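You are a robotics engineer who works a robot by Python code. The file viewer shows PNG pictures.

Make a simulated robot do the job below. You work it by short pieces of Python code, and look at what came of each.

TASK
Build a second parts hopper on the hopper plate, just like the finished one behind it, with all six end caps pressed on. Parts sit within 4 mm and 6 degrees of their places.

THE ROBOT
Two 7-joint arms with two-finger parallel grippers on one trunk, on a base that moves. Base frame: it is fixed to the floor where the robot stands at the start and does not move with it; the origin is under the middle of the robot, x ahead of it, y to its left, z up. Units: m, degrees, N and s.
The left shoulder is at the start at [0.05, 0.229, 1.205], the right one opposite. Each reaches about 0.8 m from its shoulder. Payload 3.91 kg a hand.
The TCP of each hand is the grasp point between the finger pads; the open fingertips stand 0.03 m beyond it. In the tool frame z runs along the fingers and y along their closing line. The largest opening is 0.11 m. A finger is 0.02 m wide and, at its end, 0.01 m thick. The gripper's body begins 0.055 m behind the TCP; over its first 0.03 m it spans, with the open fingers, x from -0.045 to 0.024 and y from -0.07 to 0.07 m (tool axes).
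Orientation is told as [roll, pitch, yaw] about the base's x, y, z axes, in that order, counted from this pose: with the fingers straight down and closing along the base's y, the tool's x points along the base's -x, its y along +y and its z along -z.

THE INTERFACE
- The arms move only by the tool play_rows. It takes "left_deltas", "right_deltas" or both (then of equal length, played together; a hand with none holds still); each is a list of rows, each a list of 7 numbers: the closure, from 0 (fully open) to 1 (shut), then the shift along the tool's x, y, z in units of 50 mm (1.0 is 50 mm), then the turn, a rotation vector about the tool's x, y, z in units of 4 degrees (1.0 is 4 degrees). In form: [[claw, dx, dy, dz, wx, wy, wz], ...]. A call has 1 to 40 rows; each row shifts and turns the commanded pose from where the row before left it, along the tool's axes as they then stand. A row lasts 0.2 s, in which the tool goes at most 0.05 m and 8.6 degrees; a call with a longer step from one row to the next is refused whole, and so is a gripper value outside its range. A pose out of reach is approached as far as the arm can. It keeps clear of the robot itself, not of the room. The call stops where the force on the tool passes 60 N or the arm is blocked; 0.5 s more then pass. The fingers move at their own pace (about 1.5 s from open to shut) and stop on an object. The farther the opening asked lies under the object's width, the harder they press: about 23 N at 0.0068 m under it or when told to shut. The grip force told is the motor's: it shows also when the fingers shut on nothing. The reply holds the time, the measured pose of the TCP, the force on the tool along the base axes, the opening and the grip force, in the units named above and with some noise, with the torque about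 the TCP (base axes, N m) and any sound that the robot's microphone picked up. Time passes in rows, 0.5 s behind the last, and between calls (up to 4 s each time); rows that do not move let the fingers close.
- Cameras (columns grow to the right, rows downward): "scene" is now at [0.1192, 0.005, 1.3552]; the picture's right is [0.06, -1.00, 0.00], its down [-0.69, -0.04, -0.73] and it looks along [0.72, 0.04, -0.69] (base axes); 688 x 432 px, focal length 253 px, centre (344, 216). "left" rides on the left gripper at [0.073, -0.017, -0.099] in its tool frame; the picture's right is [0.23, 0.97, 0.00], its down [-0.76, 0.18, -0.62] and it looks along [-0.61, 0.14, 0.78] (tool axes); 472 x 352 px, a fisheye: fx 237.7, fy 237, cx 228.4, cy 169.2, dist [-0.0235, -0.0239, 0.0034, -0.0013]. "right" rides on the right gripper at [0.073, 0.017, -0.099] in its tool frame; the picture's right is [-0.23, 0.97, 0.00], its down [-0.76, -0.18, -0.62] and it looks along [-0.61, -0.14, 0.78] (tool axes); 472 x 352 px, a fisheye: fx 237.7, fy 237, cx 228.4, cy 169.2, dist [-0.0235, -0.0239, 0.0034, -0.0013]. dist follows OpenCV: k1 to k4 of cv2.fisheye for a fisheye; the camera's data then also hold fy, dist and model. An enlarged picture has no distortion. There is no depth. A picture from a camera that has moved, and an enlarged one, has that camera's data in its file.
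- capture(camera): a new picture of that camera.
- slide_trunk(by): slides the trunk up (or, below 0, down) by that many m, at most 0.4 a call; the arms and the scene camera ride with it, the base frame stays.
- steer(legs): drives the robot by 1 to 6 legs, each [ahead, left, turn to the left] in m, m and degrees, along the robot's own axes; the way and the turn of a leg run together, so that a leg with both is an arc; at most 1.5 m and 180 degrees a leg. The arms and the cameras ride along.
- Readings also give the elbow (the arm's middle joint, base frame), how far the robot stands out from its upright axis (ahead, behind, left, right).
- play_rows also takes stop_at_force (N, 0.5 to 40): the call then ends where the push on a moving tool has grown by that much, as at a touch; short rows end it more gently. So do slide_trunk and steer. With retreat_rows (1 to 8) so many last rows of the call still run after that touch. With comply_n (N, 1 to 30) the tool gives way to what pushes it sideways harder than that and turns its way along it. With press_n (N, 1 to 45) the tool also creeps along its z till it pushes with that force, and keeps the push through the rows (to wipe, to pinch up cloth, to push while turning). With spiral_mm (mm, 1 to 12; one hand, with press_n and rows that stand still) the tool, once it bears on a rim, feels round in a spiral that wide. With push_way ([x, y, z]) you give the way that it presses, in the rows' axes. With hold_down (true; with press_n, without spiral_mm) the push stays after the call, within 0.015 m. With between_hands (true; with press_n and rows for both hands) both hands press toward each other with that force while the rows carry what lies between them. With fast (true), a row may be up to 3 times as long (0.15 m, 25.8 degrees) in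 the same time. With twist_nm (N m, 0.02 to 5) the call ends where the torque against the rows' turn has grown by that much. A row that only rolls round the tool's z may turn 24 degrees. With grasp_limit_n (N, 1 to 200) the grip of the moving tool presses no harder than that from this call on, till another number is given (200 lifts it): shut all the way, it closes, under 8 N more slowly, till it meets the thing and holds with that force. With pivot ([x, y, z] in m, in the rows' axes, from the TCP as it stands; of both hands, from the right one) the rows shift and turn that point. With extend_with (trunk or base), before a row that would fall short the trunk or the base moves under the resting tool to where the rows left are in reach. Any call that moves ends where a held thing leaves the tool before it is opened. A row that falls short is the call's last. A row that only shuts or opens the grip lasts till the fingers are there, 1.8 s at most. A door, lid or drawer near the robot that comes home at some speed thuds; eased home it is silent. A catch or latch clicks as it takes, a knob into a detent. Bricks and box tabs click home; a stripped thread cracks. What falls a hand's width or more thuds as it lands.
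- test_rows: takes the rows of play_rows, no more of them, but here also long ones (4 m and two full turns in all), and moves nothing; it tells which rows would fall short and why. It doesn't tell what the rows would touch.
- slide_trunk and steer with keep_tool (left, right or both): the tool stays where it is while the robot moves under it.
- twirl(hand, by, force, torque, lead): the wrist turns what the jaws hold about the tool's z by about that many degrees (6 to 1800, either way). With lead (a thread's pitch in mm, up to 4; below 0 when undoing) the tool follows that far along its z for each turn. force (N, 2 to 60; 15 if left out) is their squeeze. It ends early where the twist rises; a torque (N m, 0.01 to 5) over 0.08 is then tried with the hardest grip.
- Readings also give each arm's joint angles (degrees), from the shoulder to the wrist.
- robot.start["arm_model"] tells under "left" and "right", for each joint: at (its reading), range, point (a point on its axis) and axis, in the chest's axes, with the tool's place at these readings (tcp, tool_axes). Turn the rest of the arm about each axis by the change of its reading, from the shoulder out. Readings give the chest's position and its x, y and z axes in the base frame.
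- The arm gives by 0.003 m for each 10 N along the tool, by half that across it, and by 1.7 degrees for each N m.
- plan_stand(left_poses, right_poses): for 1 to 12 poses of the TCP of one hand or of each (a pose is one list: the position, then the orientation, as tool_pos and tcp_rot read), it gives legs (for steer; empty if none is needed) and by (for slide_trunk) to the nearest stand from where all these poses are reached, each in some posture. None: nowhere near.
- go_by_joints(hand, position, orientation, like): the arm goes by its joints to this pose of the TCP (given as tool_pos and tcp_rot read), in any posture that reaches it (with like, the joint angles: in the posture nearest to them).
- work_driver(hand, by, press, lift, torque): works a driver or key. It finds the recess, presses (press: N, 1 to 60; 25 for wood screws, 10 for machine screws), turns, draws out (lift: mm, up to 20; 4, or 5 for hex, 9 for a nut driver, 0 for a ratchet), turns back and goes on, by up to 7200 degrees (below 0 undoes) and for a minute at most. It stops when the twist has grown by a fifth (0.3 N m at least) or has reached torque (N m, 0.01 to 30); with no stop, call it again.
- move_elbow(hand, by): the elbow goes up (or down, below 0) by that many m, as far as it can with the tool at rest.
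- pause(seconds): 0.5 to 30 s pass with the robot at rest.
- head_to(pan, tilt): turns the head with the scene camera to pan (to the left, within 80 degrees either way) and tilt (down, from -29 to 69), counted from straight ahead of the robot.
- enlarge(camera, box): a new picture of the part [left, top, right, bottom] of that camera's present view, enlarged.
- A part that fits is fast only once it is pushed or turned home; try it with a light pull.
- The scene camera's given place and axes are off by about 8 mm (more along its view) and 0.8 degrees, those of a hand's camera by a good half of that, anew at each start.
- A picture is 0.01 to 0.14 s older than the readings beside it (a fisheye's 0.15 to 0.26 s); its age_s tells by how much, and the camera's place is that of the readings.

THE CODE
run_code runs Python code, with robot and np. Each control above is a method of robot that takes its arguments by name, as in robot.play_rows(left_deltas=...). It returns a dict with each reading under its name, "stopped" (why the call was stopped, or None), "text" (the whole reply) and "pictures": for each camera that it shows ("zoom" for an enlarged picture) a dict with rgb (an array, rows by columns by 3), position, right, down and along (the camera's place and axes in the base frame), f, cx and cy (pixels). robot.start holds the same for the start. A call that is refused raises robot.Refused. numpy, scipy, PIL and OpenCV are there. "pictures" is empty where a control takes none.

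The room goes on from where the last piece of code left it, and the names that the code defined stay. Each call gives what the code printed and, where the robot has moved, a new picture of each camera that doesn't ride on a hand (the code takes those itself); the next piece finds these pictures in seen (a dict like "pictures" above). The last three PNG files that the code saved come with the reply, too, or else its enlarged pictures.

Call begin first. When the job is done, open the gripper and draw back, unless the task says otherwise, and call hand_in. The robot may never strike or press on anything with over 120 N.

Request:
begin()

```text
The code runs in /workdir/runs/start0.
t: 0.0
left_tool_pos: [0.3975, 0.1263, 1.1173]
left_tcp_rot: [0.0, 0.0, 0.0]
left_contact_force: [0.5, 0.1, -0.3]
left_wrist_torque: [-0.02, -0.01, 0.0]
left_gripper_width: 0.1101
left_finger_force: 0.1
left_joint angles: [97.0, 38.1, -78.7, 111.7, -78.9, 102.3, -104.6]
left_elbow: [0.3069, 0.4058, 1.2414]
right_tool_pos: [0.2997, -0.4901, 1.1233]
right_tcp_rot: [0.0, 0.0, 0.0]
right_contact_force: [0.1, -0.4, -0.2]
right_wrist_torque: [0.02, -0.05, -0.01]
right_gripper_width: 0.1101
right_finger_force: 0.0
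right_joint angles: [99.2, -9.1, 77.3, 111.5, 76.2, 99.6, 75.4]
right_elbow: [0.3546, -0.1995, 1.2624]
trunk travel left (down, up): [-0.425, 0.078]
robot x, y, heading: [-0.0003, 0.0029, 0.0]
stands out: [0.442, 0.295, 0.468, 0.56]
chest position: [-0.0006, -0.0012, 1.2053]
chest axes: [[1.0, 0.0, 0.0], [0.0, 1.0, 0.0], [0.0, 0.0, 1.0]]
head pan, tilt: [3.2, 43.5]
at 0 s; pictures: scene
```

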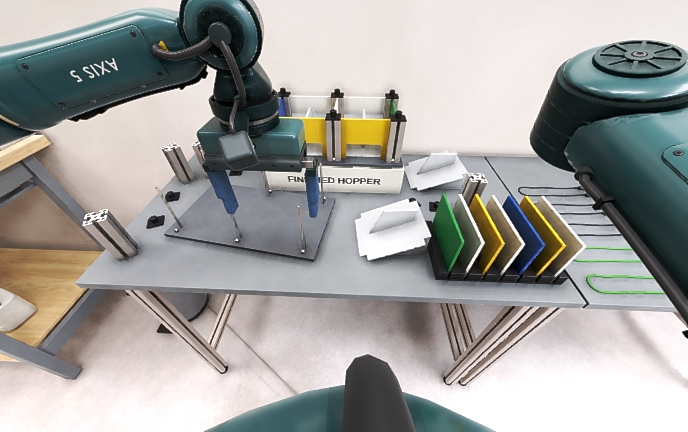

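```python
import os, json
print(robot.start.keys())
print(robot.start['arm_model'])
from PIL import Image
def save(p,name):
    Image.fromarray(p['rgb']).save(name)
r=robot.enlarge(camera='scene',box=[230,70,430,210]); save(r['pictures']['zoom'],'a.png'); print(r['text'])
r=robot.enlarge(camera='scene',box=[340,130,600,300]); save(r['pictures']['zoom'],'b.png')
r=robot.enlarge(camera='scene',box=[60,120,340,300]); save(r['pictures']['zoom'],'c.png')
print({k:v for k,v in r['pictures']['zoom'].items() if k!='rgb'}, r['pictures']['zoom']['rgb'].shape)
```

```text
dict_keys(['stopped', 'text', 't', 'left_tool_pos', 'left_tcp_rot', 'left_contact_force', 'left_wrist_torque', 'left_gripper_width', 'left_finger_force', 'left_joint angles', 'left_elbow', 'right_tool_pos', 'right_tcp_rot', 'right_contact_force', 'right_wrist_torque', 'right_gripper_width', 'right_finger_force', 'right_joint angles', 'right_elbow', 'trunk travel left (down, up)', 'robot x, y, heading', 'stands out', 'chest position', 'chest axes', 'head pan, tilt', 'pictures', 'arm_model'])
{'left': {'at': [97.0, 38.05, -78.71, 111.66, -78.93, 102.31, -104.59], 'range': [[-66.0, 170.0], [-23.0, 147.0], [-147.0, 147.0], [2.0, 144.0], [-164.0, 164.0], [-115.0, 115.0], [-172.0, 172.0]], 'point': [[0.05, 0.1646, 0.0], [0.05, 0.229, 0.0], [0.1227, 0.2863, 0.0089], [0.3038, 0.4046, 0.0351], [0.3463, 0.3196, 0.0594], [0.3967, 0.1268, 0.103], [0.3967, 0.1268, 0.048]], 'axis': [[0.0, -1.0, 0.0], [-0.122, 0.0, 0.9925], [-0.7816, -0.6164, -0.096], [0.2394, -0.1542, -0.9586], [-0.2469, 0.9452, -0.2137], [0.9675, 0.2529, 0.0007], [-0.0008, 0.0003, 1.0]], 'slides': [False, False, False, False, False, False, False], 'tcp': [0.3968, 0.1268, -0.087], 'tool_axes': [[-1.0, -0.0011, -0.0008], [-0.0011, 1.0, -0.0003], [0.0008, -0.0003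, -1.0]]}, 'right': {'at': [99.21, -9.08, 77.26, 111.49, 76.16, 99.65, 75.38], 'range': [[-66.0, 170.0], [-23.0, 147.0], [-147.0, 147.0], [2.0, 144.0], [-164.0, 164.0], [-115.0, 115.0], [-172.0, 172.0]], 'point': [[0.05, -0.1646, 0.0], [0.05, -0.229, 0.0], [0.1407, -0.2143, 0.0147], [0.3545, -0.1994, 0.0538], [0.3496, -0.2951, 0.0747], [0.2989, -0.4897, 0.1089], [0.2989, -0.4897, 0.0539]], 'axis': [[0.0, -1.0, 0.0], [0.1601, 0.0, -0.9871], [0.9748, 0.1577, 0.1581], [0.1905, -0.2179, -0.9572], [-0.2486, -0.954, 0.1677], [0.9677, -0.2521, 0.0], [0.0, 0.0, -1.0]], 'slides': [False, False, False, False, False, False, False], 'tcp': [0.2989, -0.4897, -0.0811], 'tool_axes': [[-1.0, -0.0003, 0.0], [-0.0003, 1.0, 0.0], [0.0, 0.0, -1.0]]}}
3.09 times; it has an f, cx and cy of its own
{'position': array([0.1192, 0.005 , 1.3552]), 'right': array([ 0.0559, -0.9984,  0.    ]), 'down': array([-0.6875, -0.0385, -0.7252]), 'along': array([ 0.7241,  0.0406, -0.6885]), 'f': 607.3, 'cx': 689.6, 'cy': 230.4, 'age_s': 0.032} (432, 688, 3)
at 0 s; pictures: a.png, b.png, c.png
```

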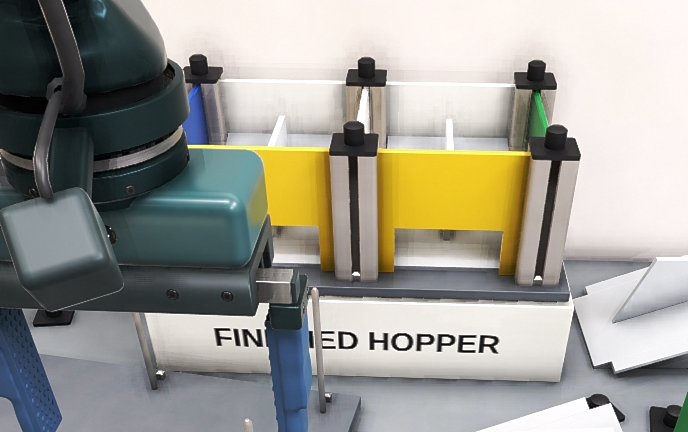

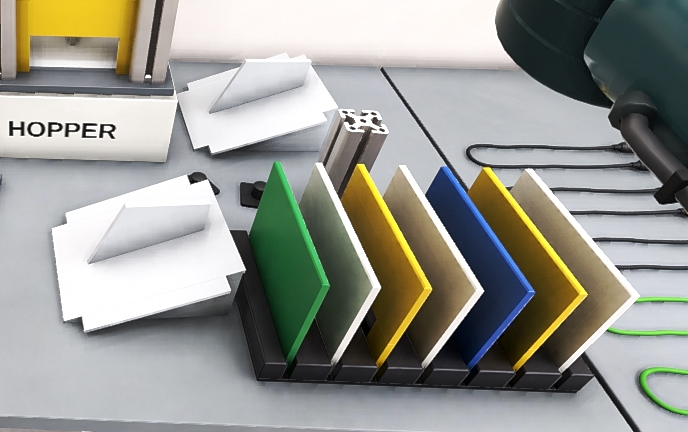

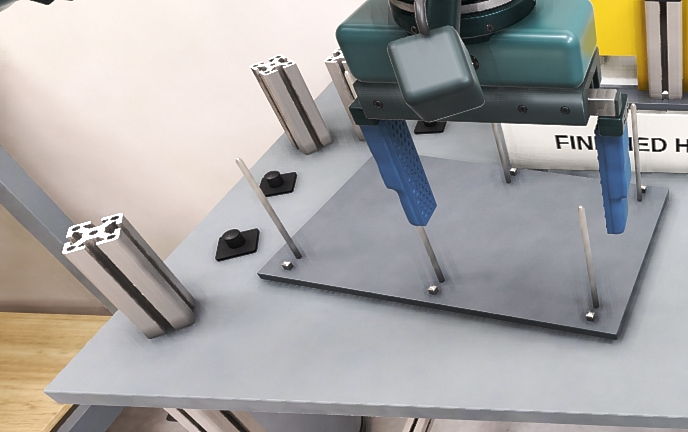

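```python
import cv2
from scipy.spatial.transform import Rotation as Rot
R0=np.diag([-1.,1,-1])
def rpy2R(rpy): return Rot.from_euler('xyz',rpy,degrees=True).as_matrix()@R0
def R2rpy(R): return Rot.from_matrix(R@R0.T).as_euler('xyz',degrees=True)
S={}
def upd(r):
    for k,v in r.items():
        if k not in('pictures',): S[k]=v
    return r
upd(robot.start)
np.set_printoptions(precision=4,suppress=True,linewidth=160)
r=robot.capture(camera='left'); print(r.keys()); print(r['text']); pL=r['pictures']['left']; save(pL,'a.png')
print({k:v for k,v in pL.items() if k!='rgb'})
r=robot.capture(camera='right'); pR=r['pictures']['right']; save(pR,'b.png')
```

```text
dict_keys(['stopped', 'text', 'taken', 'pictures'])
taken
{'position': array([0.3237, 0.1085, 1.2158]), 'right': array([-0.2289,  0.9735, -0.0005]), 'down': array([0.7609, 0.1792, 0.6236]), 'along': array([ 0.6072,  0.1423, -0.7817]), 'f': 237.7, 'cx': 228.4, 'cy': 169.2, 'fy': 237.0, 'dist': array([-0.0235, -0.0239,  0.0034, -0.0013]), 'model': 'fisheye', 'age_s': 0.191}
at 0 s; pictures: a.png, b.png
```

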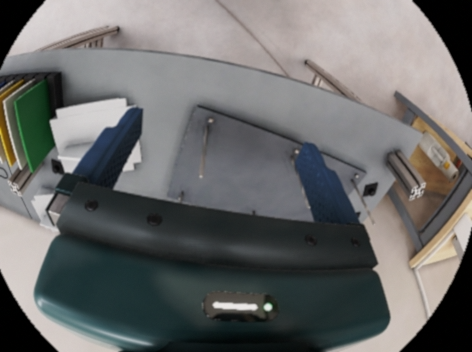

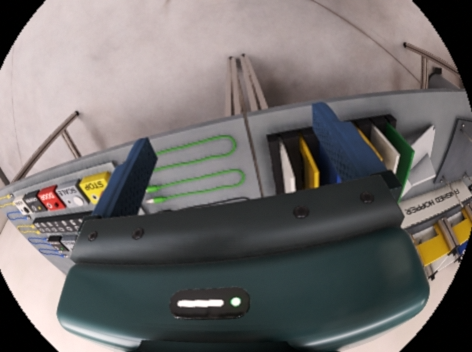

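```python
GR={'left':0.0,'right':0.0}
def pose(h): return np.array(S[h+'_tool_pos'],float), rpy2R(S[h+'_tcp_rot'])
def mkrows(p0,Ra,p1,Rb,g,step=0.04,astep=7.0,nmin=1):
    rv=Rot.from_matrix(Ra.T@Rb).as_rotvec()
    n=int(max(nmin,np.ceil(np.linalg.norm(p1-p0)/step),np.ceil(np.degrees(np.linalg.norm(rv))/astep)))
    rows=[];R=Ra.copy();dR=Rot.from_rotvec(rv/n).as_matrix()
    for i in range(n):
        d=R.T@((p1-p0)/n)
        rows.append([float(g)]+list(map(float,d/0.05))+list(map(float,np.degrees(rv/n)/4)))
        R=R@dR
    return rows
def brief(h):
    print(h,'t',S['t'],'p',S[h+'_tool_pos'],'r',S[h+'_tcp_rot'],'F',S[h+'_contact_force'],'T',S[h+'_wrist_torque'],'w',S[h+'_gripper_width'],'gf',S[h+'_finger_force'],'stop',S.get('stopped'))
def play(h,rows,**kw):
    r=None
    for i in range(0,len(rows),40):
        r=upd(robot.play_rows(**{h+'_deltas':rows[i:i+40]},**kw))
        if r['stopped']: break
    return r
def goto(h,p=None,rpy=None,g=None,step=0.04,astep=7.0,R=None,quiet=False,via=None,**kw):
    p0,Ra=pose(h)
    if g is not None: GR[h]=g
    p1=p0 if p is None else np.array(p,float)
    Rb=R if R is not None else (Ra if rpy is None else rpy2R(rpy))
    rows=mkrows(p0,Ra,p1,Rb,GR[h],step,astep)
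    r=play(h,rows,**kw)
    if not quiet or r['stopped']: brief(h)
    return r
def test(h,p,rpy=None,R=None):
    p0,Ra=pose(h)
    Rb=R if R is not None else rpy2R(rpy)
    rows=mkrows(p0,Ra,np.array(p,float),Rb,GR[h],0.045,8)
    return robot.test_rows(**{h+'_deltas':rows[:40]})['text']
print(test('left',[0.30,0.50,1.15],[0,0,0]))
r=goto('left',[0.30,0.50,1.15],[0,0,0]); print(r['text']); print(r['pictures'].keys())
```

```text
every row is in reach
left t 2.6 p [0.2971, 0.5005, 1.1519] r [-0.1, 0.0, -0.1] F [-0.2, -0.5, 0.3] T [0.0, 0.01, 0.01] w 0.1101 gf 0.0 stop None
t: 2.6
left_tool_pos: [0.2971, 0.5005, 1.1519]
left_tcp_rot: [-0.1, 0.0, -0.1]
left_contact_force: [-0.2, -0.5, 0.3]
left_wrist_torque: [0.0, 0.01, 0.01]
left_gripper_width: 0.1101
left_finger_force: 0.0
left_joint angles: [92.2, 97.3, -66.0, 107.7, -81.7, 114.9, -167.8]
left_elbow: [0.0297, 0.5397, 1.2151]
right_tool_pos: [0.2997, -0.4903, 1.1232]
right_tcp_rot: [0.0, 0.0, 0.0]
right_contact_force: [-0.9, 0.0, -0.3]
right_wrist_torque: [-0.02, -0.02, -0.08]
right_gripper_width: 0.1101
right_finger_force: 0.1
right_joint angles: [99.2, -9.1, 77.3, 111.5, 76.2, 99.7, 75.4]
right_elbow: [0.3546, -0.1995, 1.2624]
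left joints allow a turn about the tool's z of: [0.0, -340.0]
trunk travel left (down, up): [-0.425, 0.078]
robot x, y, heading: [-0.0003, 0.0029, 0.0]
stands out: [0.415, 0.295, 0.593, 0.56]
chest position: [-0.0005, -0.0013, 1.2053]
chest axes: [[1.0, 0.0, -0.0001], [0.0, 1.0, 0.0001], [0.0001, -0.0001, 1.0]]
head pan, tilt: [3.2, 43.5]
dict_keys([])
at 3 s; pictures: scene
```

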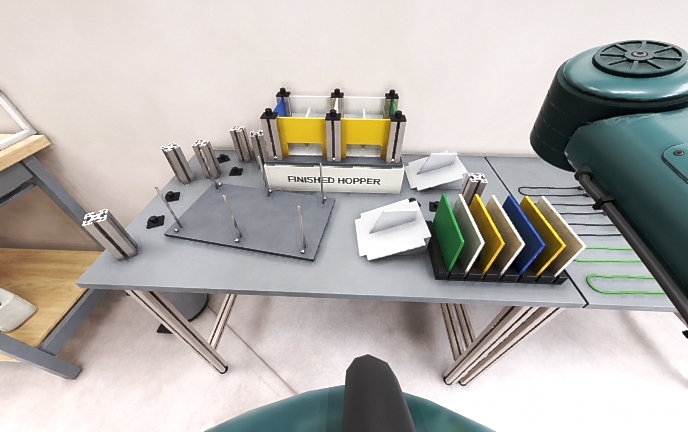

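```python
VIEWS={}
def zoom(cam,box,name,key=None):
    r=robot.enlarge(camera=cam,box=box); p=r['pictures']['zoom']
    if name: save(p,name)
    VIEWS[key or name]=p
    return p
zoom('scene',[250,80,420,200],'a.png','s0_model')
zoom('scene',[150,110,290,200],'b.png','s0_posts')
zoom('scene',[140,155,350,280],'c.png','s0_plate')
```

```text
at 3 s; pictures: a.png, b.png, c.png
```

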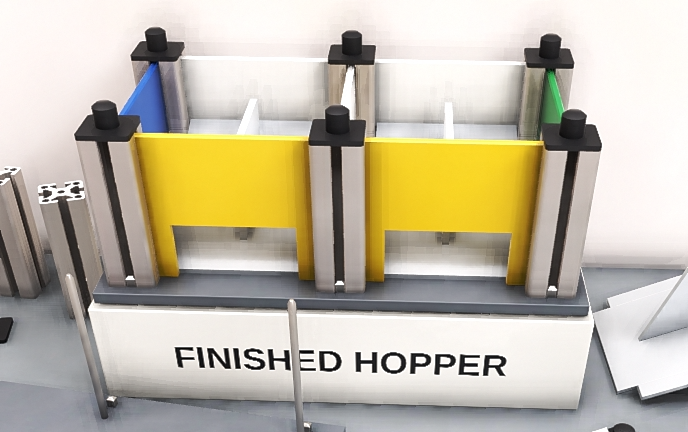

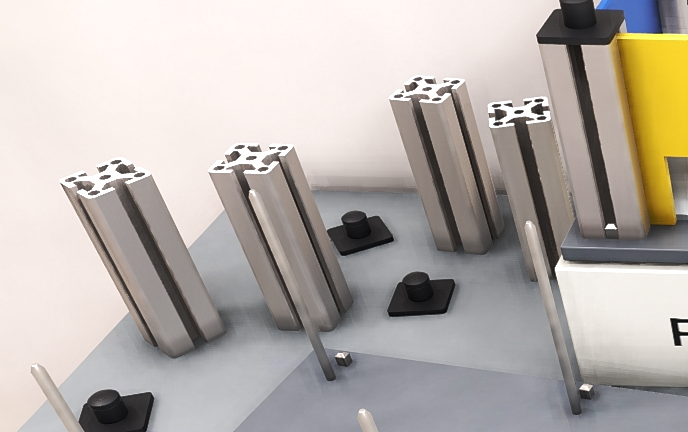

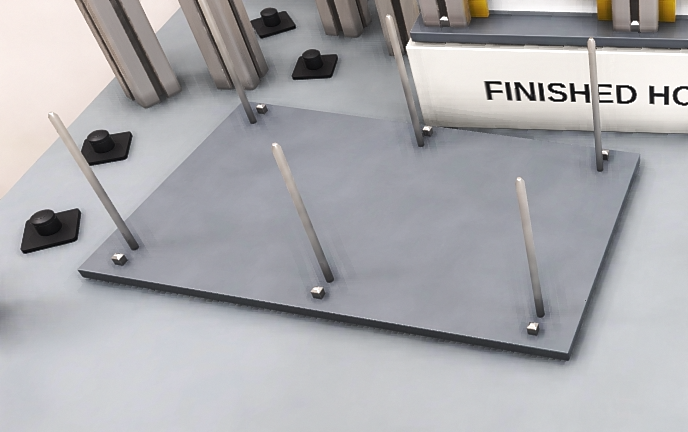

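```python
def ray(p,uv):
    u,v=uv
    if p.get('model')=='fisheye':
        K=np.array([[p['f'],0,p['cx']],[0,p['fy'],p['cy']],[0,0,1.]])
        x,y=cv2.fisheye.undistortPoints(np.array([[[u,v]]],float),K,np.array(p['dist'],float))[0,0]
    else:
        x=(u-p['cx'])/p['f']; y=(v-p['cy'])/p.get('fy',p['f'])
    d=x*np.array(p['right'])+y*np.array(p['down'])+np.array(p['along'])
    return np.array(p['position']),d/np.linalg.norm(d)
def proj(p,X):
    X=np.atleast_2d(X)-np.array(p['position'])
    c=X@np.array([p['right'],p['down'],p['along']]).T
    if p.get('model')=='fisheye':
        r=np.hypot(c[:,0],c[:,1]); th=np.arctan2(r,c[:,2]); k=p['dist']
        td=th*(1+k[0]*th**2+k[1]*th**4+k[2]*th**6+k[3]*th**8)
        s=td/np.maximum(r,1e-9)
        return np.c_[p['f']*c[:,0]*s+p['cx'],p['fy']*c[:,1]*s+p['cy']]
    return np.c_[p['f']*c[:,0]/c[:,2]+p['cx'],p.get('fy',p['f'])*c[:,1]/c[:,2]+p['cy']]
def onz(p,uv,z):
    o,d=ray(p,uv); return o+d*(z-o[2])/d[2]
def tri(*obs):
    A=np.zeros((3,3));b=np.zeros(3);rs=[]
    for p,uv in obs:
        o,d=ray(p,uv);M=np.eye(3)-np.outer(d,d);A+=M;b+=M@o;rs.append((o,M))
    X=np.linalg.solve(A,b)
    return X,[round(float(np.linalg.norm(M@(X-o))),4) for o,M in rs]
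pp=VIEWS['s0_plate']
print(tri((pp,(569,353)),(pL,(198,106))))
print(tri((pp,(79,270)),(pL,(365,171))))
print(tri((pp,(532,326)),(pL,(211,121))))
print(tri((pp,(520,178)),(pL,(202,177))))
zoom('scene',[345,190,445,270],'a.png','s0_chute1')
zoom('scene',[395,140,495,220],'b.png','s0_chute2')
zoom('scene',[425,185,590,290],'c.png','s0_rack')
```

```text
(array([0.4787, 0.0962, 0.869 ]), [0.0009, 0.0009])
(array([0.5536, 0.5062, 0.8401]), [0.0134, 0.0134])
(array([0.4925, 0.1225, 0.8827]), [0.0027, 0.0027])
(array([0.4952, 0.1179, 1.0192]), [0.0015, 0.0015])
at 3 s; pictures: a.png, b.png, c.png
```

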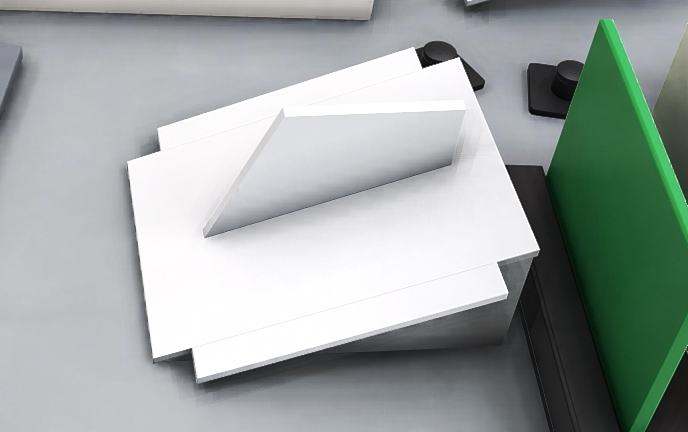

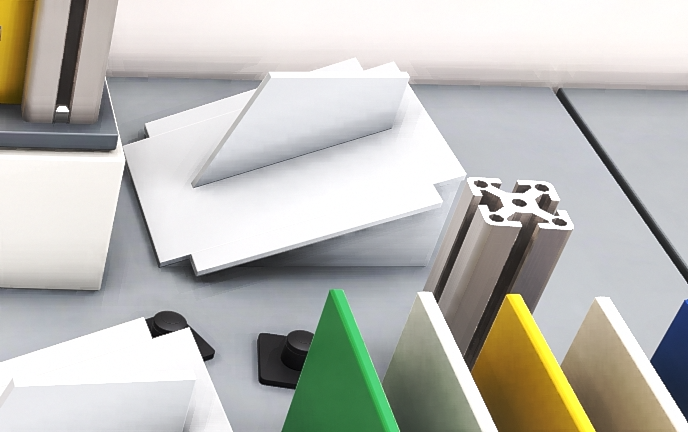

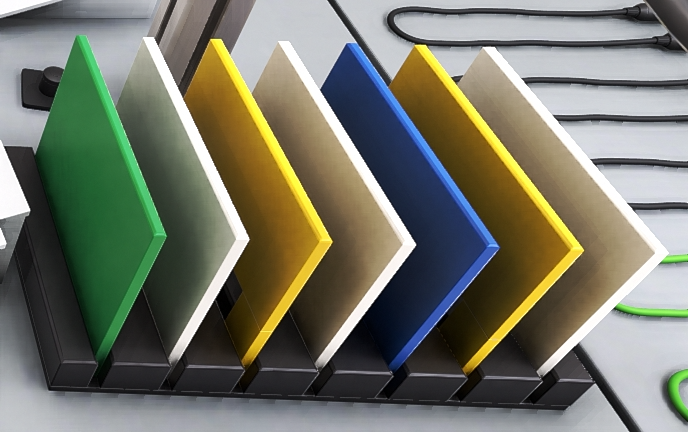

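```python
ps=seen['scene']
for n,uv in dict(tableFL=(77,283),tableFR=(587,302),tableBR=(484,157),plFL=(165,236),plFR=(313,263),plBR=(335,202),plBL=(213,185),post1=(125,253),post2=(186,180),post3=(213,175),post4=(245,160),post5=(262,167),cap1=(155,222),cap2=(172,196),cap3=(236,171),cap4=(223,159),modelFL=(268,191),modelFR=(401,193),rackFL=(437,280),rackFR=(563,283),ch1=(390,245),ch2=(435,180),cap5=(412,202),cap6=(436,207)).items():
    print(n,onz(ps,uv,0.86))
for x in (0.45,0.55,0.65,0.72):
    print(x,test('left',[x,0.3,1.15],[0,0,0]))
```

```text
tableFL [0.391  0.6144 0.86  ]
tableFR [ 0.4074 -0.4881  0.86  ]
tableBR [ 0.9915 -0.4742  0.86  ]
plFL [0.5377 0.4987 0.86  ]
plFR [0.4739 0.0986 0.86  ]
plBR [0.6997 0.0646 0.86  ]
plBL [0.7628 0.469  0.86  ]
post1 [0.4778 0.5651 0.86  ]
post2 [0.785  0.5711 0.86  ]
post3 [0.8186 0.4936 0.86  ]
post4 [0.9203 0.4171 0.86  ]
post5 [0.8772 0.3405 0.86  ]
cap1 [0.5866 0.5559 0.86  ]
cap2 [0.7001 0.5714 0.86  ]
cap3 [0.847  0.4239 0.86  ]
cap4 [0.9227 0.5013 0.86  ]
modelFL [0.7415 0.2812 0.86  ]
modelFR [ 0.7547 -0.1388  0.86  ]
rackFL [ 0.4434 -0.1859  0.86  ]
rackFR [ 0.4513 -0.4638  0.86  ]
ch1 [ 0.5399 -0.0883  0.86  ]
ch2 [ 0.8314 -0.2598  0.86  ]
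cap5 [ 0.7126 -0.1673  0.86  ]
cap6 [ 0.6936 -0.2349  0.86  ]
0.45 every row is in reach
0.55 every row is in reach
0.65 left hand would fall short: row 10 (row 10: joint 7 at its end (1 is at the shoulder); short by 0.025 m and 0.0 degrees; the last pose is in reach with the trunk moved by 0.05 m; with extend_with the robot looks for a place from which the rows are in reach)
0.72 left hand would fall short: row 9, 10, 11 (row 9: joint 7 at its end (1 is at the shoulder); short by 0.036 m and 0.0 degrees; no clear posture reaches the last pose from here; it does with the base 0.2 m ahead and 0.0 to the left; with extend_with the robot looks for a place from which the rows are in reach)
at 3 s; pictures: scene
```

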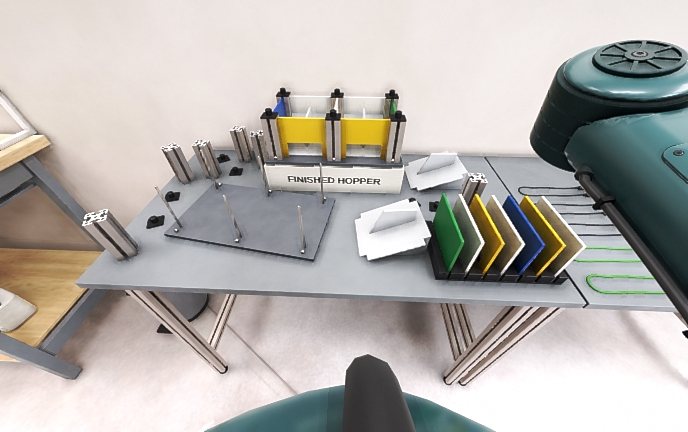

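```python
print(test('right',[0.28,-0.55,1.15],[0,0,90]))
print(robot.plan_stand(left_poses=[[0.92,0.42,0.98,0,0,0],[0.92,0.42,1.15,0,0,0],[0.5,0.12,1.15,0,0,0],[0.5,0.12,0.95,0,0,0]])['text'])
r=goto('right',[0.28,-0.55,1.15],[0,0,90]); print(r['text'])
def cap(h,name=None,key=None):
    p=robot.capture(camera=h)['pictures'][h]
    if name: save(p,name)
    if key: VIEWS[key]=p
    return p
p=cap('right','a.png','body')
```

```text
every row is in reach
legs: [[0.15, 0.3, 0.0], [0.0, 0.0, -60.0]]
by: 0.0
right t 5.7 p [0.2795, -0.5491, 1.1519] r [0.2, 0.0, 90.3] F [0.1, -0.1, 0.6] T [0.01, 0.02, -0.01] w 0.1101 gf 0.1 stop None
t: 5.7
left_tool_pos: [0.2972, 0.5005, 1.1518]
left_tcp_rot: [0.0, 0.0, 0.0]
left_contact_force: [-0.4, -0.5, 0.4]
left_wrist_torque: [0.01, 0.02, 0.0]
left_gripper_width: 0.1101
left_finger_force: 0.1
left_joint angles: [92.2, 97.3, -66.0, 107.7, -81.8, 114.9, -167.7]
left_elbow: [0.0297, 0.5397, 1.2151]
right_tool_pos: [0.2795, -0.5491, 1.1519]
right_tcp_rot: [0.2, 0.0, 90.3]
right_contact_force: [0.1, -0.1, 0.6]
right_wrist_torque: [0.01, 0.02, -0.01]
right_gripper_width: 0.1101
right_finger_force: 0.1
right_joint angles: [110.9, 1.3, 81.8, 101.4, 67.8, 93.0, -15.1]
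right_elbow: [0.3377, -0.2559, 1.3184]
right joints allow a turn about the tool's z of: [190.0, -210.0]
trunk travel left (down, up): [-0.425, 0.078]
robot x, y, heading: [-0.0003, 0.0029, 0.0]
stands out: [0.404, 0.295, 0.593, 0.651]
chest position: [-0.0006, -0.0012, 1.2053]
chest axes: [[1.0, 0.0, 0.0], [0.0, 1.0, 0.0], [0.0, 0.0, 1.0]]
head pan, tilt: [3.2, 43.5]
at 6 s; pictures: scene, a.png
```

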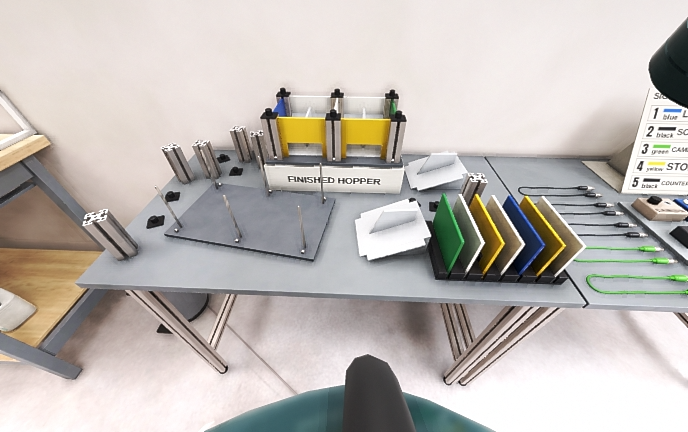

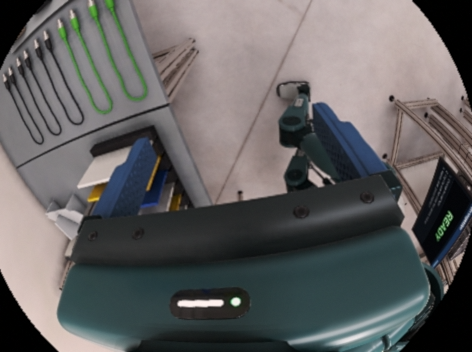

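```python
print(test('right',[0.28,-0.55,1.15],[0,-45,100]))
r=goto('right',[0.28,-0.55,1.15],[0,-45,100]); 
p=cap('right',None,'body2'); Image.fromarray(p['rgb'][::-1,::-1]).resize((944,704)).save('a.png')
print({k:v for k,v in p.items() if k!='rgb'})
```

```text
every row is in reach
right t 7.5 p [0.2791, -0.5498, 1.1496] r [-0.3, -44.9, 99.8] F [-0.2, 0.5, -0.2] T [-0.02, 0.01, -0.02] w 0.1101 gf 0.2 stop None
{'position': array([ 0.2833, -0.6721,  1.1659]), 'right': array([-0.9877, -0.003 ,  0.1564]), 'down': array([0.1547, 0.1261, 0.9799]), 'along': array([-0.0226,  0.992 , -0.1241]), 'f': 237.7, 'cx': 228.4, 'cy': 169.2, 'fy': 237.0, 'dist': array([-0.0235, -0.0239,  0.0034, -0.0013]), 'model': 'fisheye', 'age_s': 0.215}
at 7 s; pictures: scene, a.png
```

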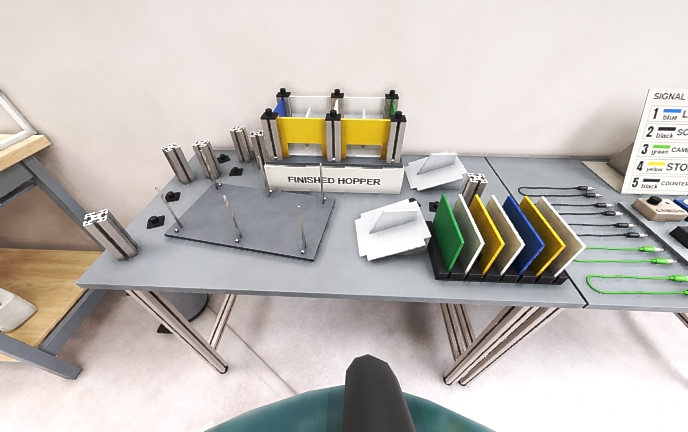

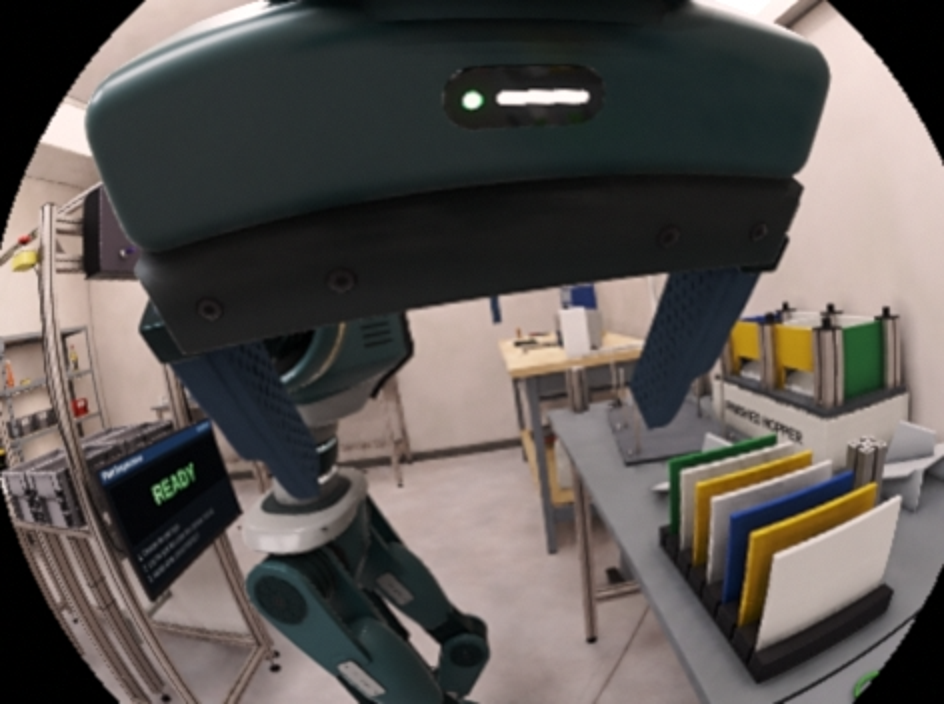

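```python
p=VIEWS['body2']
def ony(p,uv,y):
    o,d=ray(p,uv); return o+d*(y-o[1])/d[1]
for n,uv,y in (('chest',(413,345),0),('pelvis',(368,490),0),('knee',(490,640),0.12),('hip',(368,550),0.1)):
    print(n,ony(p,(471-uv[0]/2,351-uv[1]/2),y))
r=goto('right',[0.28,-0.45,1.17],[0,0,0])
r=upd(robot.slide_trunk(by=0.07)); print(r['text'])
```

```text
chest [0.1701 0.     1.1245]
pelvis [0.0571 0.     0.9141]
knee [0.1833 0.12   0.484 ]
hip [-0.0077  0.1     0.7533]
right t 11.2 p [0.2801, -0.4499, 1.1697] r [-0.2, -0.1, 0.0] F [-0.6, 0.9, 0.2] T [0.0, 0.01, 0.02] w 0.1101 gf 0.0 stop None
t: 12.6
left_tool_pos: [0.2978, 0.5007, 1.2201]
left_tcp_rot: [0.0, 0.0, 0.0]
left_contact_force: [-0.3, 0.3, 1.0]
left_wrist_torque: [0.0, 0.03, 0.0]
left_gripper_width: 0.1101
left_finger_force: 0.0
left_joint angles: [95.0, 97.1, -68.6, 107.6, -82.1, 115.2, -167.8]
left_elbow: [0.0313, 0.5414, 1.2825]
right_tool_pos: [0.2809, -0.4494, 1.2392]
right_tcp_rot: [-0.1, 0.0, 0.1]
right_contact_force: [0.2, 0.4, 0.5]
right_wrist_torque: [0.01, 0.01, -0.03]
right_gripper_width: 0.1101
right_finger_force: 0.1
right_joint angles: [120.4, -18.3, 86.7, 116.6, 58.6, 88.2, 81.1]
right_elbow: [0.3126, -0.1519, 1.4286]
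trunk travel left (down, up): [-0.495, 0.008]
robot x, y, heading: [-0.0003, 0.0029, 0.0]
stands out: [0.374, 0.295, 0.593, 0.52]
chest position: [-0.0001, -0.0003, 1.2741]
chest axes: [[1.0, 0.0, -0.0002], [0.0, 1.0, -0.0001], [0.0002, 0.0001, 1.0]]
head pan, tilt: [3.2, 43.5]
at 13 s; pictures: scene
```

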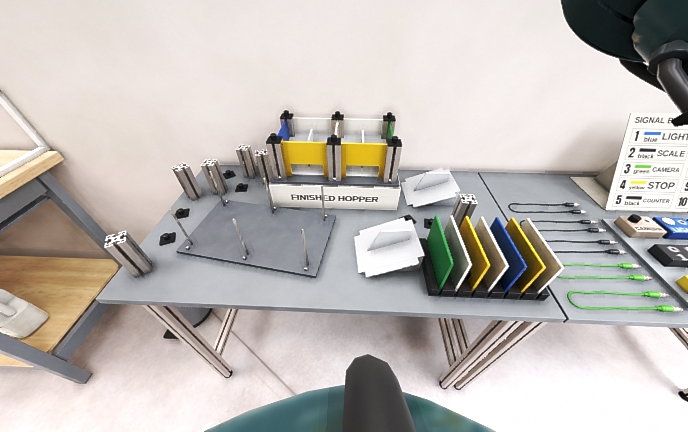

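```python
r=upd(robot.steer(legs=[[0.17,0.0,0]])); print(r['text'])
zoom('scene',[230,110,450,260],'a.png','s1_model')
```

```text
t: 14.5
left_tool_pos: [0.4656, 0.5018, 1.222]
left_tcp_rot: [0.0, -0.1, 0.0]
left_contact_force: [-0.8, -0.9, 0.5]
left_wrist_torque: [-0.03, -0.02, -0.02]
left_gripper_width: 0.1101
left_finger_force: 0.0
left_joint angles: [95.0, 97.1, -68.5, 107.6, -82.1, 115.3, -167.8]
left_elbow: [0.1975, 0.5393, 1.2789]
right_tool_pos: [0.4484, -0.4509, 1.2404]
right_tcp_rot: [-0.1, -0.1, 0.1]
right_contact_force: [-0.5, -0.2, 0.6]
right_wrist_torque: [-0.03, 0.0, -0.01]
right_gripper_width: 0.1101
right_finger_force: 0.2
right_joint angles: [120.4, -18.3, 86.7, 116.6, 58.5, 88.3, 81.1]
right_elbow: [0.4792, -0.1503, 1.4276]
trunk travel left (down, up): [-0.495, 0.008]
robot x, y, heading: [0.1641, -0.0032, 0.1]
stands out: [0.373, 0.295, 0.593, 0.52]
chest position: [0.1681, -0.0003, 1.2744]
chest axes: [[1.0, 0.0, 0.0004], [0.0, 1.0, 0.0], [-0.0004, 0.0, 1.0]]
head pan, tilt: [3.2, 43.5]
at 15 s; pictures: scene, a.png
```

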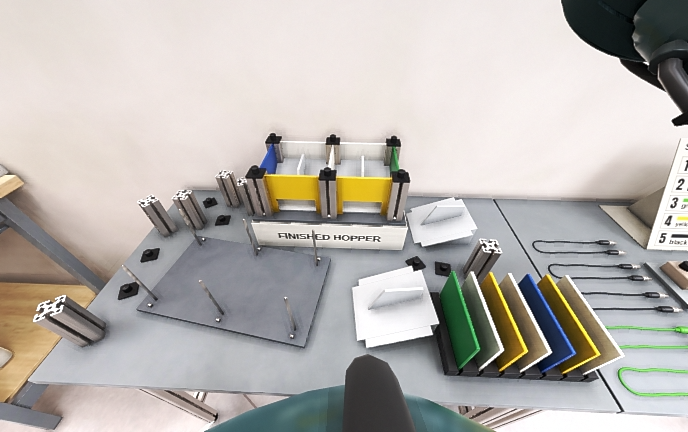

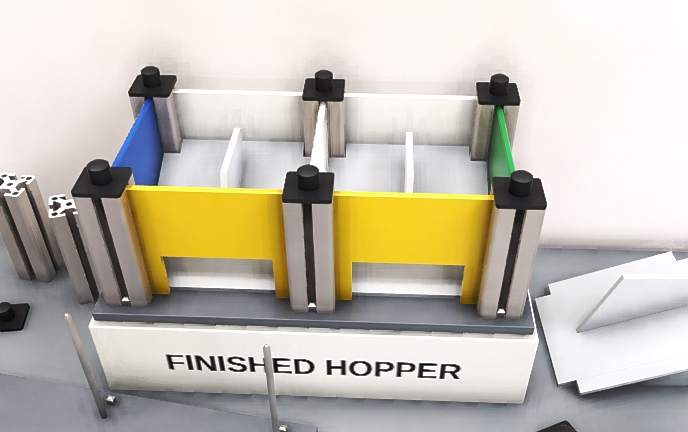

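```python
CAMOFF={'left':np.array([0.073,-0.017,-0.099]),'right':np.array([0.073,0.017,-0.099])}
def lookpos(h,target,rpy,z,dirt=None):
    R=rpy2R(rpy); s=1 if h=='left' else -1
    d=R@(np.array([-0.33,0.08*s,0.94]) if dirt is None else np.array(dirt))
    camz=z+(R@CAMOFF[h])[2]
    c=np.array(target)-d*((target[2]-camz)/d[2])
    return c-R@CAMOFF[h]
P=lookpos('left',[0.62,0.28,0.9],[0,0,20],1.2); print(P,test('left',P,[0,0,20]))
goto('left',P,[0,0,20]); upd(robot.pause(seconds=0.5))
p=cap('left','a.png','L1')
z=zoom('left',[90,0,370,200],'b.png','L1z'); print({k:v for k,v in z.items() if k!='rgb'},z['rgb'].shape); print({k:v for k,v in p.items() if k!='rgb'})
```

```text
[0.5628 0.2411 1.2   ] every row is in reach
left t 16.5 p [0.5639, 0.2409, 1.2004] r [0.0, -0.2, 20.3] F [-0.1, -0.3, -0.1] T [-0.03, 0.01, 0.03] w 0.1101 gf 0.1 stop None
{'position': array([0.5005, 0.1998, 1.2999]), 'right': array([-0.5508,  0.8346,  0.0017]), 'down': array([0.6521, 0.4291, 0.6251]), 'along': array([ 0.521 ,  0.3454, -0.7806]), 'f': 256.8, 'cx': 231.7, 'cy': 360.4, 'age_s': 0.169} (472, 472, 3)
{'position': array([0.5005, 0.1998, 1.2999]), 'right': array([-0.5508,  0.8346,  0.0017]), 'down': array([0.6521, 0.4291, 0.6251]), 'along': array([ 0.521 ,  0.3454, -0.7806]), 'f': 237.7, 'cx': 228.4, 'cy': 169.2, 'fy': 237.0, 'dist': array([-0.0235, -0.0239,  0.0034, -0.0013]), 'model': 'fisheye', 'age_s': 0.169}
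at 17 s; pictures: scene, a.png, b.png
```

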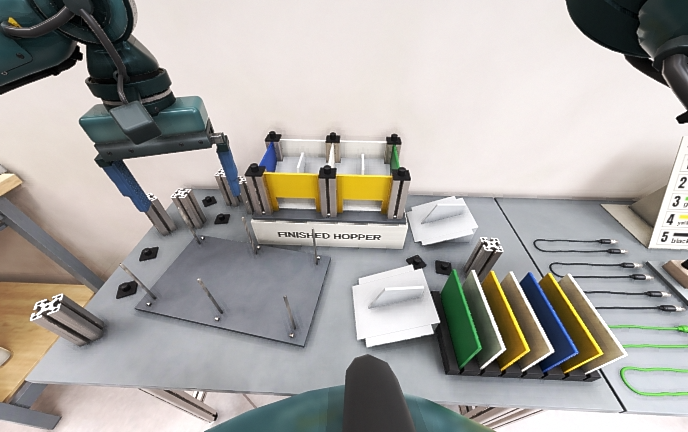

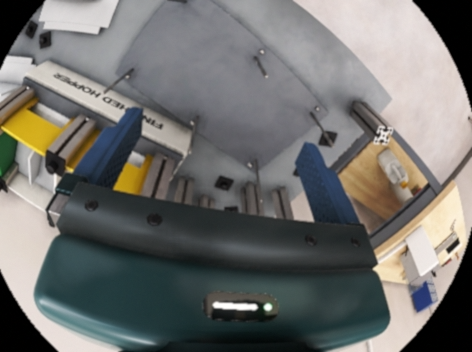

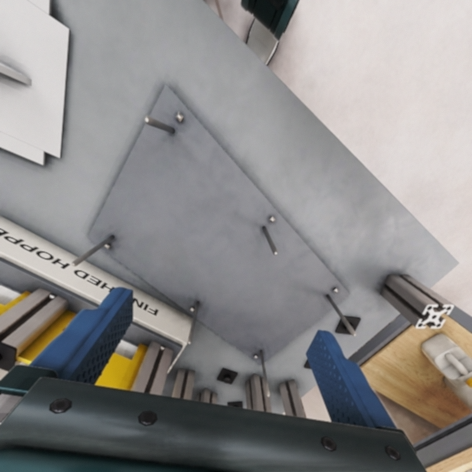

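```python
from PIL import ImageDraw
CAL={'left':np.zeros(6),'right':np.zeros(6),'scene':np.zeros(6)}
def corr(p,cal=None):
    c=CAL[p['cam']] if cal is None else cal
    M=np.array([p['right0'],p['down0'],p['along0']]).T
    q=dict(p); q['position']=p['position0']+M@c[:3]
    M2=M@Rot.from_rotvec(c[3:6]).as_matrix()
    q['right'],q['down'],q['along']=M2.T
    return q
def prep(p,cam):
    p=dict(p); p['cam']=cam
    M=np.array([p['right'],p['down'],p['along']]).T
    U,_,Vt=np.linalg.svd(M); M=U@Vt
    p['position0']=np.array(p['position'],float); p['right0'],p['down0'],p['along0']=M.T
    if cam in('left','right'): p['tcp']=pose(cam)
    return corr(p)
def cap(h,name=None,key=None):
    p=prep(robot.capture(camera=h)['pictures'][h],h)
    if name: save(p,name)
    if key: VIEWS[key]=p
    return p
def zoom(cam,box,name=None,key=None):
    p=prep(robot.enlarge(camera=cam,box=[float(b) for b in box])['pictures']['zoom'],cam)
    if name: save(p,name)
    if key: VIEWS[key]=p
    return p
def zoomat(full,X,half=40,name=None,key=None):
    u,v=proj(full,X)[0]; H,W=full['rgb'].shape[:2]
    u=np.clip(u,half,W-half); v=np.clip(v,half,H-half)
    return zoom(full['cam'],[round(u-half),round(v-half),round(u+half),round(v+half)],name,key)
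def ortho(p,c,size=0.08,res=0.0002,yaw=0):
    # top view: picture up = +x (rotated by yaw), picture right = -y
    n=int(round(size/res)); g=(np.arange(n)-(n-1)/2)*res
    a=np.radians(yaw); ex=np.array([np.cos(a),np.sin(a),0]); ey=np.array([-np.sin(a),np.cos(a),0])
    X=np.array(c)+(-g[:,None,None])*ex+(-g[None,:,None])*ey
    uv=proj(p,X.reshape(-1,3)).reshape(n,n,2).astype(np.float32)
    return cv2.remap(p['rgb'],uv[...,0],uv[...,1],cv2.INTER_CUBIC)
def sheet(ims,name,cols=3):
    h=max(i.shape[0] for i in ims); w=max(i.shape[1] for i in ims)
    rows=(len(ims)+cols-1)//cols; o=np.zeros((rows*h,min(cols,len(ims))*w,3),np.uint8)
    for k,i in enumerate(ims): o[k//cols*h:k//cols*h+i.shape[0],k%cols*w:k%cols*w+i.shape[1]]=i
    Image.fromarray(o).save(name)
pz=VIEWS['L1z']
s1=seen['scene']
print(tri((s1,(49,305)),(pz,(435,316))))
P=lookpos('left',[0.48,0.56,1.01],[0,0,70],1.13); print(P,test('left',P,[0,0,70]))
goto('left',P+[0,0,0.05],[0,0,70]);goto('left',P,[0,0,70]); upd(robot.pause(seconds=0.5))
p=cap('left','a.png','L2')
```

```text
(array([0.4873, 0.5612, 0.9676]), [0.0089, 0.0089])
[0.4802 0.5558 1.13  ] every row is in reach
left t 19.3 p [0.4817, 0.5565, 1.1782] r [0.2, 0.0, 69.8] F [0.1, 0.5, 0.2] T [0.01, 0.0, -0.02] w 0.1101 gf 0.1 stop None
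left t 20.1 p [0.4794, 0.5564, 1.1317] r [-0.3, 0.2, 70.3] F [-0.1, 1.8, 0.6] T [-0.02, 0.0, -0.02] w 0.1101 gf 0.0 stop None
at 21 s; pictures: scene, a.png
```

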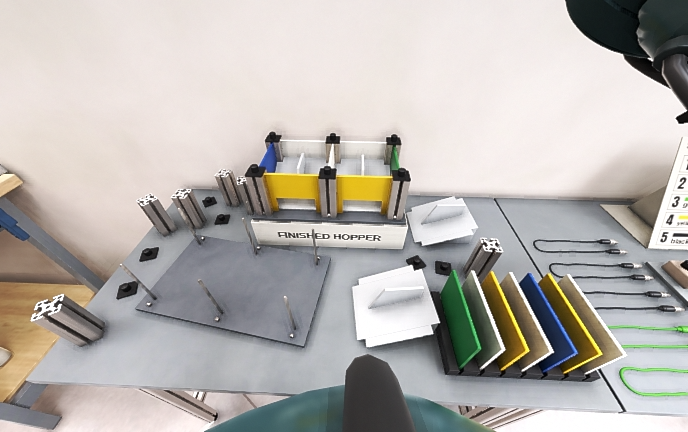

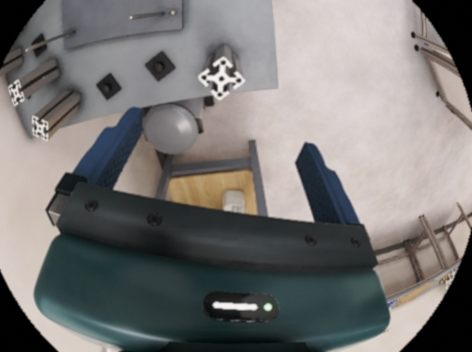

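```python
z1=zoom('left',[182,35,262,115],None,'L2post')
z2=zoom('left',[125,30,195,100],None,'L2cap')
z3=zoom('left',[120,0,190,50],None,'L2pin')
print(z1['f'],z2['f'])
print(tri((p,(221,77)),(pz,(435,316))))
sheet([z1['rgb'],z2['rgb'],z3['rgb']],'a.png')
```

```text
1117.0 1075.9
(array([0.4895, 0.5572, 0.9596]), [0.0003, 0.0003])
at 21 s; pictures: a.png
```

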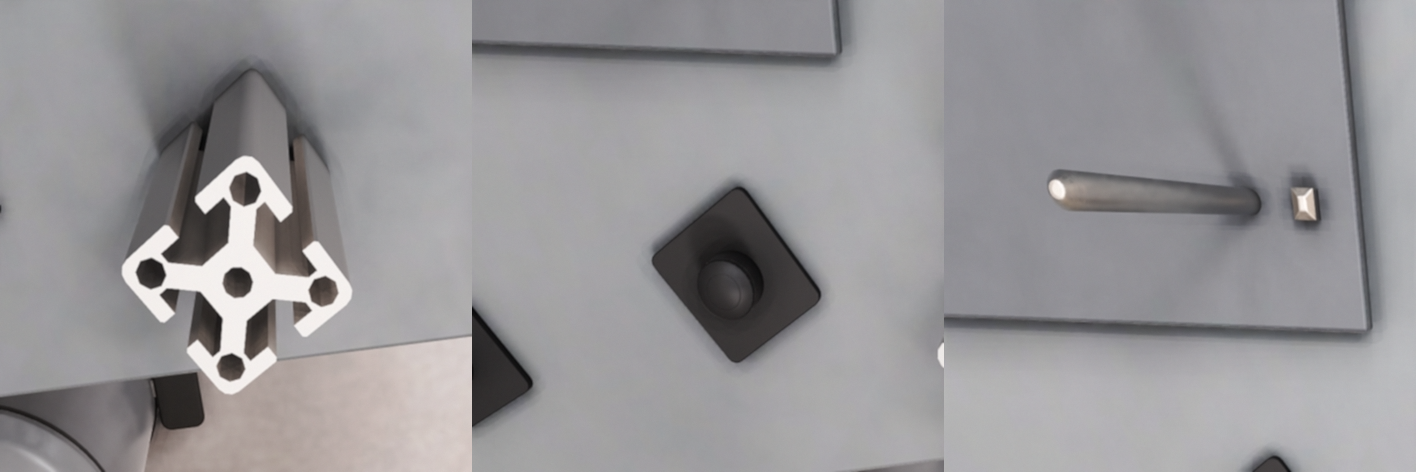

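```python
from scipy import ndimage as ndi
def postfit(z,c,size=0.09,res=0.0002,thr=None):
    o=ortho(z,c,size,res); g=o.astype(float).mean(2); n=g.shape[0]
    top=np.percentile(g,97)
    t=top-18 if thr is None else thr
    m=g>t; m=ndi.binary_opening(m,iterations=1)
    lab,k=ndi.label(m)
    if k==0: return None
    sz=ndi.sum(m,lab,range(1,k+1)); mm=lab==(1+np.argmax(sz))
    ii,jj=np.nonzero(mm)
    x=-(ii-(n-1)/2)*res; y=-(jj-(n-1)/2)*res
    cx,cy=x.mean(),y.mean(); w=(x-cx)+1j*(y-cy)
    yaw=np.degrees(np.angle(-(w**4).sum()))/4
    asym=abs((w**2).sum())/(abs(w)**2).sum()
    rms=np.sqrt((abs(w)**2).mean())
    C=np.array(c)+[cx,cy,0]
    vis=o.copy(); vis[mm^ndi.binary_erosion(mm)]=[255,0,0]
    return dict(C=C,yaw=yaw,asym=asym,rms=rms,area=len(x)*res*res*1e6,uv=proj(z,C)[0],vis=vis,pic=z)
f=postfit(z1,[0.4895,0.5572,0.9596]); print({k:v for k,v in f.items() if k not in('vis','pic')})
o=ortho(z1,f['C'],0.06,0.0001,f['yaw'])
o2=ortho(z2,onz(z2,(265,275),0.84),0.08,0.08/600)
sheet([f['vis'],o,o2],'a.png')
pz=prep(pz,'left') if 'cam' not in pz else pz
print('plate corner',tri((z3,(425,329)),(pz,(346,290))))
print('key',tri((z3,(360,204)),(pz,(335,290))))
print('tip',tri((z3,(113,189)),(pz,(354,334))))
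print('cap',tri((z2,(252,287)),(pz,(351,328))))
```

```text
{'C': array([0.4889, 0.5595, 0.9596]), 'yaw': np.float64(32.4443953313675), 'asym': np.float64(0.001752426914989922), 'rms': np.float64(0.016918428905823492), 'area': 739.24, 'uv': array([237.4101, 282.2163])}
plate corner (array([0.5492, 0.4978, 0.8271]), [0.0004, 0.0004])
key (array([0.5568, 0.4658, 0.8505]), [0.0007, 0.0007])
tip (array([0.5725, 0.4636, 0.9811]), [0.0004, 0.0004])
cap (array([0.5965, 0.5533, 0.8535]), [0.001, 0.001])
at 21 s; pictures: a.png
```

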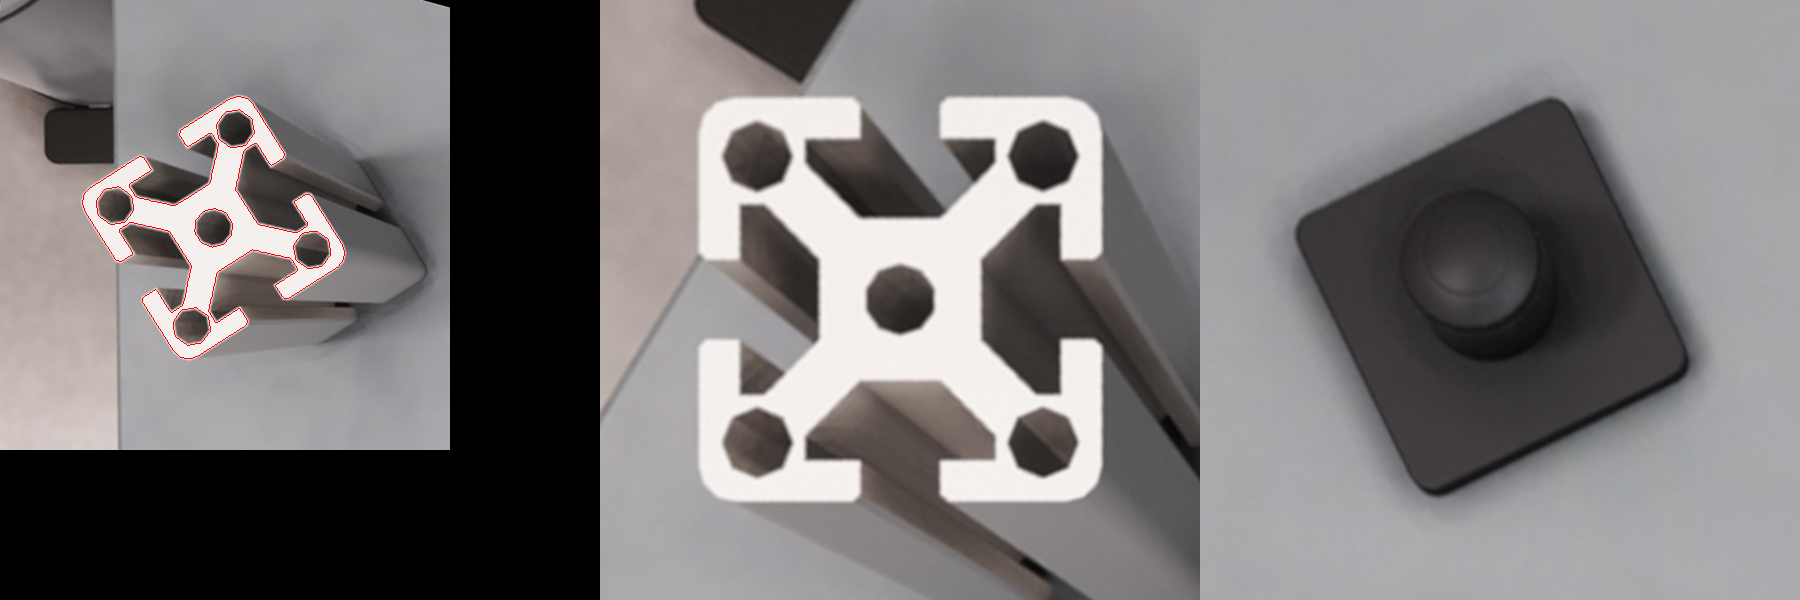

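```python
POST={1:np.array([0.4889,0.5595,0.9596])}
s1p=prep(s1,'scene')
pL2=VIEWS['L2']
POST[2]=onz(pL2,(40,127),0.96); POST[3]=onz(pL2,(16,92),0.96)
print(POST)
OBS={'left':[],'right':[]}
def calshot(h,ids,vis):
    upd(robot.pause(seconds=0.8))
    full=cap(h)
    for i in ids:
        u,v=proj(full,POST[i])[0]
        d=np.linalg.norm(POST[i]-full['position'])
        if not(60<u<410 and 25<v<175): continue
        z=zoomat(full,POST[i],half=max(30,min(60,int(237*0.05/d))))
        f=postfit(z,POST[i])
        if f is None: continue
        ok=f['asym']<0.02 and 0.0155<f['rms']<0.018 and 600<f['area']<850
        print('  ',i,ok,f['C'],round(f['yaw'],2),round(f['asym'],4),round(f['rms']*1000,2),round(f['area']),(int(u),int(v)))
        if ok: OBS[h].append((i,f))
        vis.append(cv2.resize(f['vis'],(225,225)))
vis=[]
calshot('left',[1,2,3],vis)
for tgt,rpy,z in (([0.49,0.56,0.96],[0,0,130],1.12),([0.49,0.56,0.96],[0,0,180],1.08),([0.55,0.56,0.96],[0,0,180],1.2),([0.49,0.56,0.96],[0,0,90],1.06),([0.6,0.56,0.96],[0,0,20],1.2)):
    P=lookpos('left',tgt,rpy,z); t=test('left',P,rpy); print(P,rpy,t)
    if t.startswith('every'):
        goto('left',P,rpy,quiet=True); calshot('left',[1,2,3],vis)
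sheet(vis,'a.png',6)
```

```text
{1: array([0.4889, 0.5595, 0.9596]), 2: array([0.7965, 0.5685, 0.96  ]), 3: array([0.8281, 0.4897, 0.96  ])}
   1 True [0.4888 0.5596 0.9596] 32.46 0.0026 16.95 741 (221, 78)
[0.5054 0.5495 1.12  ] [0, 0, 130] every row is in reach
   1 True [0.48   0.563  0.9596] 32.35 0.0137 17.01 744 (230, 92)
[0.4939 0.5616 1.08  ] [0, 0, 180] every row is in reach
   1 True [0.4765 0.5561 0.9596] 32.48 0.0037 17.06 752 (229, 92)
[0.596  0.5719 1.2   ] [0, 0, 180] every row is in reach
   1 True [0.4775 0.5576 0.9596] 32.37 0.0195 16.94 727 (221, 127)
[0.4899 0.5631 1.06  ] [0, 0, 90] every row is in reach
   1 True [0.4859 0.5607 0.9596] 32.49 0.0005 17.06 757 (230, 92)
[0.5608 0.5331 1.2   ] [0, 0, 20] every row is in reach
   1 True [0.4913 0.5544 0.9596] 32.36 0.0014 16.86 729 (274, 33)
   3 False [0.8295 0.4861 0.96  ] 0.1 0.0316 16.62 694 (135, 171)
at 36 s; pictures: scene, a.png
```

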